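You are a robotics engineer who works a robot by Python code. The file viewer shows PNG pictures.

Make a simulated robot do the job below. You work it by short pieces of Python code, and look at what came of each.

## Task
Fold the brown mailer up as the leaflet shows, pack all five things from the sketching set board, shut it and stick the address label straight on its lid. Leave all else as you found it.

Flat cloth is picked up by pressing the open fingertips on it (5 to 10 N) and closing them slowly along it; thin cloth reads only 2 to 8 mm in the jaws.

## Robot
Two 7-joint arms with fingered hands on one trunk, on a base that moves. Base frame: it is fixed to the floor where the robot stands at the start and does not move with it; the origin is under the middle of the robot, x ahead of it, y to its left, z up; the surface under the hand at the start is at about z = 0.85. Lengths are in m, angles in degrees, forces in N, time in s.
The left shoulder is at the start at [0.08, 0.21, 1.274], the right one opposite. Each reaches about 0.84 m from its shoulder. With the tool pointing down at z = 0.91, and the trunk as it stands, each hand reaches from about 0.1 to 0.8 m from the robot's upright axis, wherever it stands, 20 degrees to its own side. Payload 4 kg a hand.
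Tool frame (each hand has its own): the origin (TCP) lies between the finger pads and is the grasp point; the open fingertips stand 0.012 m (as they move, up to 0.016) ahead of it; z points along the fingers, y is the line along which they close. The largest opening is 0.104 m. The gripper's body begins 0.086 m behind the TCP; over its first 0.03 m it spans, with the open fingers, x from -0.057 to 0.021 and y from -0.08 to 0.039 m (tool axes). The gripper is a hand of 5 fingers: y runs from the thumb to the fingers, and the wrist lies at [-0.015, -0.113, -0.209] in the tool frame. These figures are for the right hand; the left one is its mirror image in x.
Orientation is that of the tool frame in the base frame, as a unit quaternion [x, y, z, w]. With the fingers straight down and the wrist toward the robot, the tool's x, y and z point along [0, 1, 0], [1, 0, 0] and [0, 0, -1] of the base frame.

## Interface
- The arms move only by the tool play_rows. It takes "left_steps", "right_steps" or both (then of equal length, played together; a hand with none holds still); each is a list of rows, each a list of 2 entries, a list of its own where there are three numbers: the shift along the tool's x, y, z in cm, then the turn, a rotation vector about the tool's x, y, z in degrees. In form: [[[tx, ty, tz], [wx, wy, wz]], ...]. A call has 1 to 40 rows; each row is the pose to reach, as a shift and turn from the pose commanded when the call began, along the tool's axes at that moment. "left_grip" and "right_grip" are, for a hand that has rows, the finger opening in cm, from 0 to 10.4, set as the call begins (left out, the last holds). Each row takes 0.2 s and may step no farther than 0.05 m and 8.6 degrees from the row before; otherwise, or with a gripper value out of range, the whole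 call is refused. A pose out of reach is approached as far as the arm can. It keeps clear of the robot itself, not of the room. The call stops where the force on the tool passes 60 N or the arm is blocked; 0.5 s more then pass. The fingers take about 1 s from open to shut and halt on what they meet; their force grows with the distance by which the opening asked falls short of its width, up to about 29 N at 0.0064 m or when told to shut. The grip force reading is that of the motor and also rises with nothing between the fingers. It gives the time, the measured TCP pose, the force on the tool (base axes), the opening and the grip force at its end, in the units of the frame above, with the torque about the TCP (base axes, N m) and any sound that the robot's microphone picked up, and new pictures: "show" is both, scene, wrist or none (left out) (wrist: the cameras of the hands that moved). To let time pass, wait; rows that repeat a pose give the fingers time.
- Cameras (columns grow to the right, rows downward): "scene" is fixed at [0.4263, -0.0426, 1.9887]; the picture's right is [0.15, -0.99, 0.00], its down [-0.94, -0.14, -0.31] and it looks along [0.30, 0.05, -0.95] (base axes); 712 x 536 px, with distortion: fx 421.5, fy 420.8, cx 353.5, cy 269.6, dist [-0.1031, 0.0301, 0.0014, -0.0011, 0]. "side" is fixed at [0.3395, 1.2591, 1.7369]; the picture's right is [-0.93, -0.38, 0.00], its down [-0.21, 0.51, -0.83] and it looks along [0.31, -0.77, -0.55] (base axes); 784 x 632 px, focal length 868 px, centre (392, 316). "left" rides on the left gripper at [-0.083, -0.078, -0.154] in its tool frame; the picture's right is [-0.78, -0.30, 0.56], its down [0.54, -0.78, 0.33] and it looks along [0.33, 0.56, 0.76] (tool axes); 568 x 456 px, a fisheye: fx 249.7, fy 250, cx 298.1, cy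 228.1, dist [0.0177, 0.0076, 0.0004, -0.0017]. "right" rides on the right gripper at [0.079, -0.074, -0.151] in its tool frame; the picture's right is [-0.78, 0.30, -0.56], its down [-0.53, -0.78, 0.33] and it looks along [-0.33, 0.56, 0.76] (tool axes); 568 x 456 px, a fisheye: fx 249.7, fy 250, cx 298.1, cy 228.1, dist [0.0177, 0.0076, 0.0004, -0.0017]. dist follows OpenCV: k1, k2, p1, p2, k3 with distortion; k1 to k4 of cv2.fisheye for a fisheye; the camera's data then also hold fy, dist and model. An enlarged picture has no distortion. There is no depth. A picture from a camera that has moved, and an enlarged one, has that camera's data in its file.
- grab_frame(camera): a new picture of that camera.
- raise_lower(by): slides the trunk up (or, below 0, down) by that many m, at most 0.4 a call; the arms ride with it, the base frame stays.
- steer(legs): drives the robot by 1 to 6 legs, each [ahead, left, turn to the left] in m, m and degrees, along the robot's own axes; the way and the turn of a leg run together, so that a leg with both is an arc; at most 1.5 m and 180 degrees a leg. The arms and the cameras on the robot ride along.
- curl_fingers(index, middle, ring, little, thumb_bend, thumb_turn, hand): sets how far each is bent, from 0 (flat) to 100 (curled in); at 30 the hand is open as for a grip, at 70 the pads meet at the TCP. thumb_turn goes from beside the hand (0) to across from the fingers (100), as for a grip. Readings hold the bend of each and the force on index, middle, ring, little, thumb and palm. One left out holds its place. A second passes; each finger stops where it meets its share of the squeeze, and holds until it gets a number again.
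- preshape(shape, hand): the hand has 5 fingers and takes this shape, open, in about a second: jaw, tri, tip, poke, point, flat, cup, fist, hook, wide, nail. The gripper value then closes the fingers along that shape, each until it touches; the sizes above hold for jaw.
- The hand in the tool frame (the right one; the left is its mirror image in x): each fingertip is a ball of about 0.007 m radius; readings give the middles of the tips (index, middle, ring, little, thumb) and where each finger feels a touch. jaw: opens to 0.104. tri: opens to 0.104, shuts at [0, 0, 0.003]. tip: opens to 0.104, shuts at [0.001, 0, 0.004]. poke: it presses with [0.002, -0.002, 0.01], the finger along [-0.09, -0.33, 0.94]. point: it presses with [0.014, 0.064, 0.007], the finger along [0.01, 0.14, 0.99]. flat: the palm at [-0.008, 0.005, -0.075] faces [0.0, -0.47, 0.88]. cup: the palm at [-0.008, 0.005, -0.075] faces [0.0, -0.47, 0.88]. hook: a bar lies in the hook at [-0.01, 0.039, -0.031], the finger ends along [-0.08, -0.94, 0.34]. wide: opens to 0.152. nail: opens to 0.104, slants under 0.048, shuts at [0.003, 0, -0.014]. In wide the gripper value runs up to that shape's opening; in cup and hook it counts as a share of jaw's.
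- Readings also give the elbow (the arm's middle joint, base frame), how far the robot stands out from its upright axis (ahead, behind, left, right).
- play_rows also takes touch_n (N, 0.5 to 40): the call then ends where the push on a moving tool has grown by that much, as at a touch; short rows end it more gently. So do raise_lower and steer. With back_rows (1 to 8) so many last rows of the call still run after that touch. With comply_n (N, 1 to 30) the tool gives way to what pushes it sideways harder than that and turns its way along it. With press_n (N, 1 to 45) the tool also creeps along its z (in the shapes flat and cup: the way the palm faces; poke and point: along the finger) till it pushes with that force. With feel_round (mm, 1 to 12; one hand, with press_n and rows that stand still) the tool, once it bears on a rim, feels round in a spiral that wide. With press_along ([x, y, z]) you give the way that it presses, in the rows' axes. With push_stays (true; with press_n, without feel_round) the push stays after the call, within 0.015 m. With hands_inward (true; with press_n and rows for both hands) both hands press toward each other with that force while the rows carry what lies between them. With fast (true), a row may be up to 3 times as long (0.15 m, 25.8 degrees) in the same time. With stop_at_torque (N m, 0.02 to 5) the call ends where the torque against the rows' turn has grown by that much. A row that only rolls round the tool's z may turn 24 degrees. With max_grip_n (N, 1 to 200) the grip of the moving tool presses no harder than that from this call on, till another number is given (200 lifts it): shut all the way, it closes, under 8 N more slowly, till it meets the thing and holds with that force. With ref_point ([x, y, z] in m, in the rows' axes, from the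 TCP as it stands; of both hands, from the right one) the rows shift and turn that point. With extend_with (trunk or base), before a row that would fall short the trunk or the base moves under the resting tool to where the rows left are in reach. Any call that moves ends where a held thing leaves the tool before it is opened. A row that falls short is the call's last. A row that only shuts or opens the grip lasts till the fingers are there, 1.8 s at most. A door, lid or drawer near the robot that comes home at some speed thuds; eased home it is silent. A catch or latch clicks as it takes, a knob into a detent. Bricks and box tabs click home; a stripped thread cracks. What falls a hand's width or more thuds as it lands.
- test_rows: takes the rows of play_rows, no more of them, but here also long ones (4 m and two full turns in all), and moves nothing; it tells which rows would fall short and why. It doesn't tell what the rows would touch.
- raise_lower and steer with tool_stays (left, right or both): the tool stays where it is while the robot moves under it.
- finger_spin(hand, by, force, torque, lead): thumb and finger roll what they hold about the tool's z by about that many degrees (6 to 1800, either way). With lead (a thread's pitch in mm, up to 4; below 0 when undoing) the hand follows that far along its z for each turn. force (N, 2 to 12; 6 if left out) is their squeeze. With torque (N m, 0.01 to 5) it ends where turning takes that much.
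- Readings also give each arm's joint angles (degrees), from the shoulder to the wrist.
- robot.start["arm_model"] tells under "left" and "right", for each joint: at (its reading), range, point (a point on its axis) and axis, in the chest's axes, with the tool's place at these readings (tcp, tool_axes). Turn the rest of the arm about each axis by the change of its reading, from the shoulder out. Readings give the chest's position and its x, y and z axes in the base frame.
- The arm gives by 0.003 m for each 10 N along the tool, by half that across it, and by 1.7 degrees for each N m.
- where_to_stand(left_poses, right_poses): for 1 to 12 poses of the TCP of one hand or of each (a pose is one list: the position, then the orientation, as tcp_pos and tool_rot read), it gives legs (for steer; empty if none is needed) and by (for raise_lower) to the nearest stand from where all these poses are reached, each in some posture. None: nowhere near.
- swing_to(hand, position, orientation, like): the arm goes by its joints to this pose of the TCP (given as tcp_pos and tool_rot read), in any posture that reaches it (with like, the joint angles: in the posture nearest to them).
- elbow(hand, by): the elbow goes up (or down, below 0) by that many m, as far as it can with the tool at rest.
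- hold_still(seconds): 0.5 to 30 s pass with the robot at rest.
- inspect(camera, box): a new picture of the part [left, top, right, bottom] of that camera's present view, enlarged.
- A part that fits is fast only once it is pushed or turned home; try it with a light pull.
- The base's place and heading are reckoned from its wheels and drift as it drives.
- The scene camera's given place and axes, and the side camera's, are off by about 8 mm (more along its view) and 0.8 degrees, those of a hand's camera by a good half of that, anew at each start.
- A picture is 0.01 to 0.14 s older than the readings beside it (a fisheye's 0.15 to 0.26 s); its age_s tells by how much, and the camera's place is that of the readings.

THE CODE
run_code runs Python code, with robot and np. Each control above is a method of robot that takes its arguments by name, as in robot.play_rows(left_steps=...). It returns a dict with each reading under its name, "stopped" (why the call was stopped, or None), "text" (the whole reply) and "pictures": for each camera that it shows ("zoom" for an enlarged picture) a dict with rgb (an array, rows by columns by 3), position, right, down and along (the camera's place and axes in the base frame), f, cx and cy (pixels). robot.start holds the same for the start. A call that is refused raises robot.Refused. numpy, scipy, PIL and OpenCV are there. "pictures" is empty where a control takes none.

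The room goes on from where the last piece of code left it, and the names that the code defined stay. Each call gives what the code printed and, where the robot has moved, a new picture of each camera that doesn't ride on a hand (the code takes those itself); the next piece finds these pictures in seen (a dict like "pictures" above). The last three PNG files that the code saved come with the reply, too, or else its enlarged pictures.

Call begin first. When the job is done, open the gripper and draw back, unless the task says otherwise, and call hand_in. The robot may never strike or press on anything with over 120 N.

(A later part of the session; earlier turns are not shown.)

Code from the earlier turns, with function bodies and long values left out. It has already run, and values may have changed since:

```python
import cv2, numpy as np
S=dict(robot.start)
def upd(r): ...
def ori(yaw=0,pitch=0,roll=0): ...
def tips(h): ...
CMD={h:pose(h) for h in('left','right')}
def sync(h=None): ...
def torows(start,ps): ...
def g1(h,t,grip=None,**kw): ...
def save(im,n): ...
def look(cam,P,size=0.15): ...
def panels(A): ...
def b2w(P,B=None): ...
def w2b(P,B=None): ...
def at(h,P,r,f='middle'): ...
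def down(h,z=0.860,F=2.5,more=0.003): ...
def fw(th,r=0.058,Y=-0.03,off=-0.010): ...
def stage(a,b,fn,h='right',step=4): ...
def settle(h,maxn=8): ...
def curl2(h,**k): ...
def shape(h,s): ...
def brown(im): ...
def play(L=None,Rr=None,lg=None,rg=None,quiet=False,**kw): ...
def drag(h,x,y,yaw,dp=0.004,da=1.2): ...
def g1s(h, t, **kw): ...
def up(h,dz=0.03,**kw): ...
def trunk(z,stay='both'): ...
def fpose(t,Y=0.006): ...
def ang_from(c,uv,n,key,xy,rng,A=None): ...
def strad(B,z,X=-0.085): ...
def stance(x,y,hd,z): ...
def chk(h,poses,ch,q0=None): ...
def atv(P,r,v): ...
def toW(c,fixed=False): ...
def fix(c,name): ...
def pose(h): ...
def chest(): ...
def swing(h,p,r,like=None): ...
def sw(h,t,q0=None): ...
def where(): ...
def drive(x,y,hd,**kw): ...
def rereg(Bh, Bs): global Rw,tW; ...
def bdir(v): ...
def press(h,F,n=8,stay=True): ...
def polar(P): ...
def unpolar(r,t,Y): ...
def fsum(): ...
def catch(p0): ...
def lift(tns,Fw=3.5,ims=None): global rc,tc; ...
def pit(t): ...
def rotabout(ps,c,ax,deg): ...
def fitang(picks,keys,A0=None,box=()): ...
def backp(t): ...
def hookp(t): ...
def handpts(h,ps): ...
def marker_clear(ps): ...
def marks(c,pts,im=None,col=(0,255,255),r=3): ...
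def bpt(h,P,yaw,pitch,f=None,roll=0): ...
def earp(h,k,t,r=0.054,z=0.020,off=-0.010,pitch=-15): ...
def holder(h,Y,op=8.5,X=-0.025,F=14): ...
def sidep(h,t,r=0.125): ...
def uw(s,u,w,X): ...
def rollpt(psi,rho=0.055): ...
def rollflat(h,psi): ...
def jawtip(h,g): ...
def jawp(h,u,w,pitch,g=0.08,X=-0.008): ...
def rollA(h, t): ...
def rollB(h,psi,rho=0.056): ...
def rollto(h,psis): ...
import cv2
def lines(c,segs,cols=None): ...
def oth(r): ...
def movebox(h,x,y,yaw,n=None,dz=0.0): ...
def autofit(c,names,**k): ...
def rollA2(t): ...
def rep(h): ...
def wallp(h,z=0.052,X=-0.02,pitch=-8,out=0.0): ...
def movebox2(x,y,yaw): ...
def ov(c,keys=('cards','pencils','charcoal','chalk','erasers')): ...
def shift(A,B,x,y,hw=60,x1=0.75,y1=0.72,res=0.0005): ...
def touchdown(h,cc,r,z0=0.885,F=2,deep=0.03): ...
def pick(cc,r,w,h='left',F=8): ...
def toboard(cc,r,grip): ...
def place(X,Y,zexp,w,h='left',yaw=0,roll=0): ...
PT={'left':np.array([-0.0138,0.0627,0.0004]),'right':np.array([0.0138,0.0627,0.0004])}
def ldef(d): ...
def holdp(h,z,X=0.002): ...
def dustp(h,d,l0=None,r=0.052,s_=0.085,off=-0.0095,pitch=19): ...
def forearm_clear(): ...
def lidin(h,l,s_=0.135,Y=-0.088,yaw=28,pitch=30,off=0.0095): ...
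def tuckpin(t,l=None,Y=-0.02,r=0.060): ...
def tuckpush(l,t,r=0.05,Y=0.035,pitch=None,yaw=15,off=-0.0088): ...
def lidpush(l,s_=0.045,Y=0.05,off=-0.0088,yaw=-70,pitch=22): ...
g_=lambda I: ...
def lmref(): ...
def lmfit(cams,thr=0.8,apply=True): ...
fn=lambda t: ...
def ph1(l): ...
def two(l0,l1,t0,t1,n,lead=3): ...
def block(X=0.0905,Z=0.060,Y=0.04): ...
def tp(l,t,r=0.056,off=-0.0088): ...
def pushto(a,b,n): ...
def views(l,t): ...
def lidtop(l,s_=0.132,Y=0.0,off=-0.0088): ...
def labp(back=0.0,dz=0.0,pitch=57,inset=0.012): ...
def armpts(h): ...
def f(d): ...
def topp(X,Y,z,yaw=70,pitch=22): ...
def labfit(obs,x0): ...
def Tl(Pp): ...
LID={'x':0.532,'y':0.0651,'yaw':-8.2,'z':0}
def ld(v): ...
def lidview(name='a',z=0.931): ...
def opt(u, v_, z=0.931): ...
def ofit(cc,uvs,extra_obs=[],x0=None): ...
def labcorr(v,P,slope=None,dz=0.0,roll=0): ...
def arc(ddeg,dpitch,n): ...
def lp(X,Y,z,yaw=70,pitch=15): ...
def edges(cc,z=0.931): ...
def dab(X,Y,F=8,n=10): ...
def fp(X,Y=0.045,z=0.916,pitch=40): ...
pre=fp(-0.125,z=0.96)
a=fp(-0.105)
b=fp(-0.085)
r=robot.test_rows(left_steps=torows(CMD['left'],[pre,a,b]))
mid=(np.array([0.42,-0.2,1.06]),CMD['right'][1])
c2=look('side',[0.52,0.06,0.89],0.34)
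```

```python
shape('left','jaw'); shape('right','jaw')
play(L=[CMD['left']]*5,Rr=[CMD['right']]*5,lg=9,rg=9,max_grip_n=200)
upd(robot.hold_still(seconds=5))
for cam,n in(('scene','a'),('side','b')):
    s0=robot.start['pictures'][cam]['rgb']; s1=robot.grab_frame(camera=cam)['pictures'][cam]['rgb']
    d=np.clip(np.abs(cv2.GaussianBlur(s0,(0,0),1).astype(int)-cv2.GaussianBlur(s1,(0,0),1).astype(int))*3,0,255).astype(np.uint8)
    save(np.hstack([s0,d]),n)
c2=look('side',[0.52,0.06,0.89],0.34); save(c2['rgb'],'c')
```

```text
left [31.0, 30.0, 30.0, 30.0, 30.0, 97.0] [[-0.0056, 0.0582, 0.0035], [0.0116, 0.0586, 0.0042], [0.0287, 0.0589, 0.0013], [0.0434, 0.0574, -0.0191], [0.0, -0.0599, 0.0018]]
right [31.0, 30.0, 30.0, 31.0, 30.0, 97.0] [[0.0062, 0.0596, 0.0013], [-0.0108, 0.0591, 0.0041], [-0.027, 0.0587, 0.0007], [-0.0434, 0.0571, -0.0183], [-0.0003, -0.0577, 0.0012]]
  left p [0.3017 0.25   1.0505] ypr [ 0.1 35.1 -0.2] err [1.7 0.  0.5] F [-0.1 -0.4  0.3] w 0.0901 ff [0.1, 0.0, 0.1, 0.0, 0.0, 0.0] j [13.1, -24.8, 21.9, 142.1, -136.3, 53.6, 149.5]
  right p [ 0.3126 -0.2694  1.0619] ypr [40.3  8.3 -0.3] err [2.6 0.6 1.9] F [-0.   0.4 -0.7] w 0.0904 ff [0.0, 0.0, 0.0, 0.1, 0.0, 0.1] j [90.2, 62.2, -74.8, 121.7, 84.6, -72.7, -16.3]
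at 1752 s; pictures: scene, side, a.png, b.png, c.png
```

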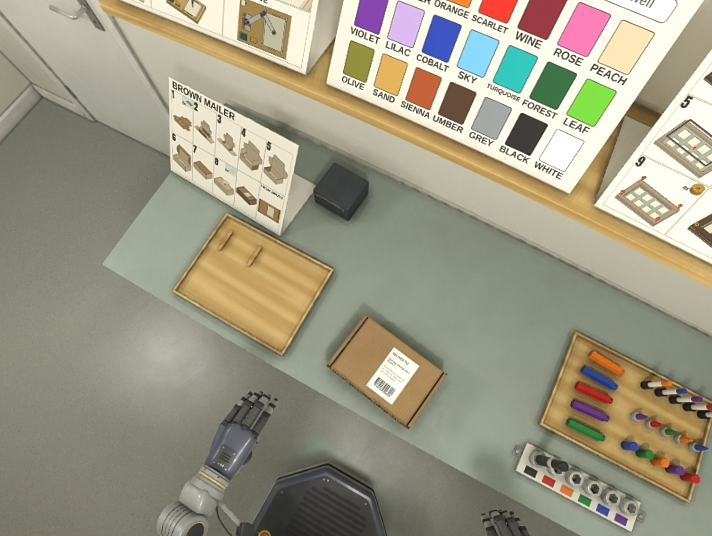

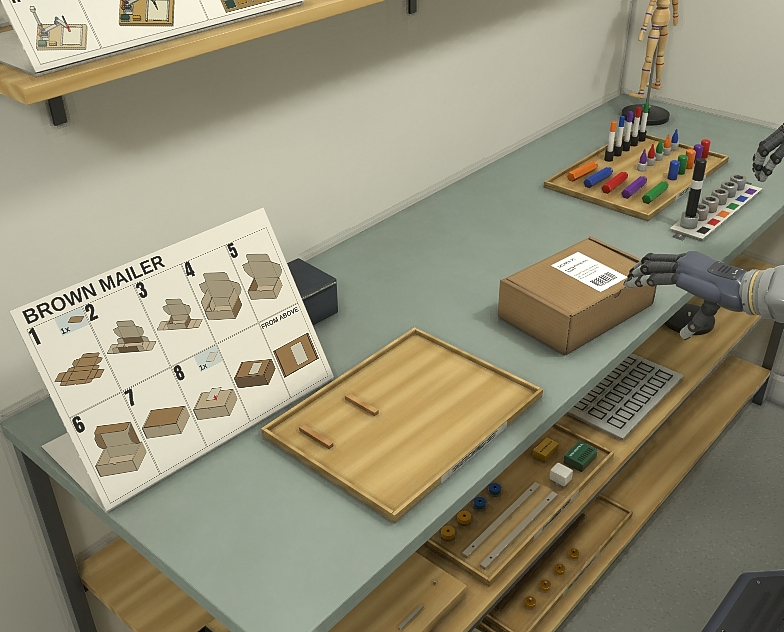

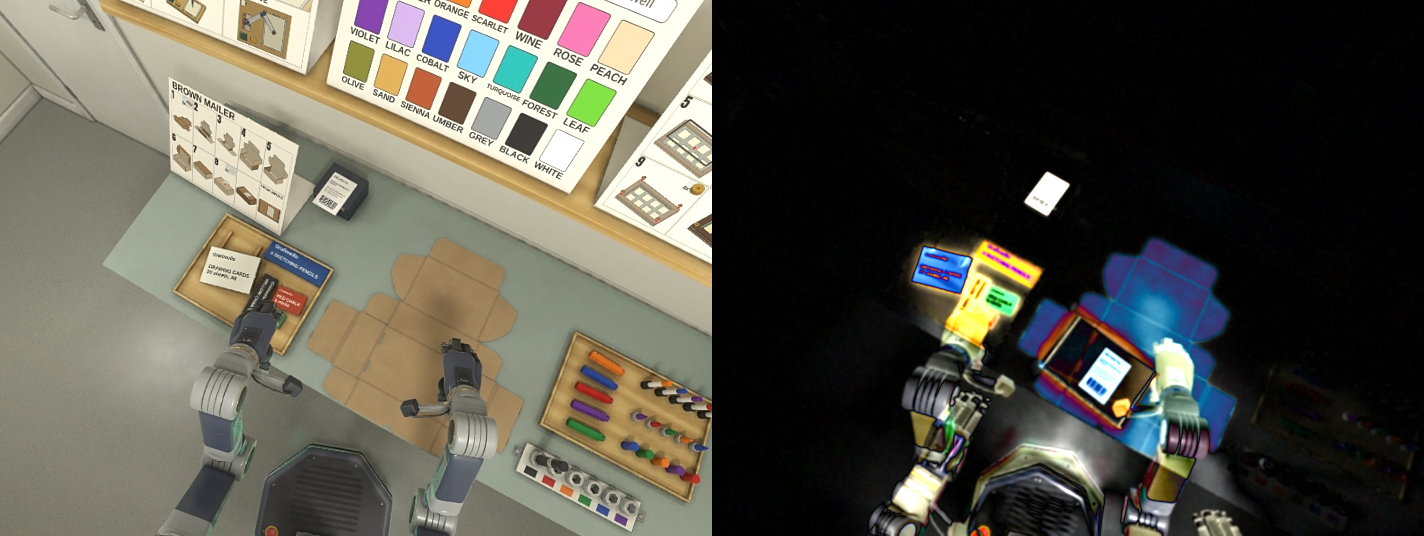

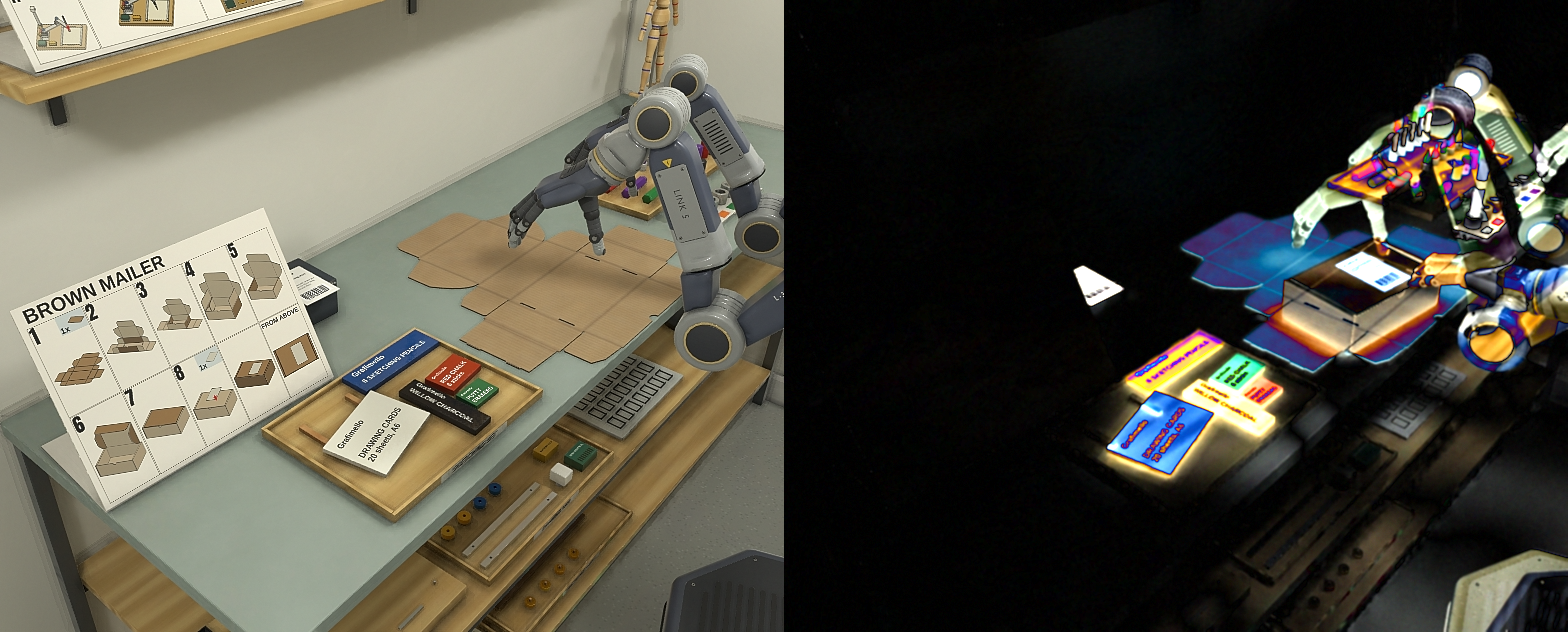

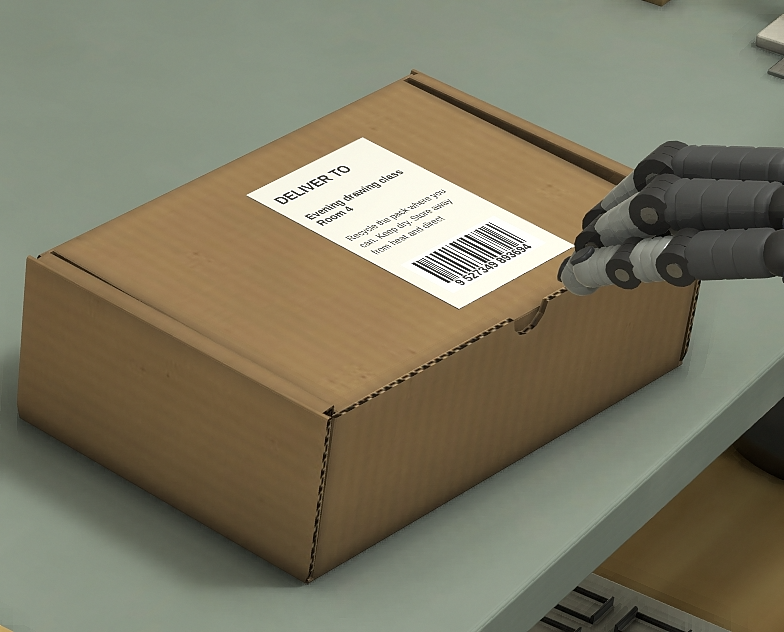

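Request:
hand_in()

```text
Handed in.
```

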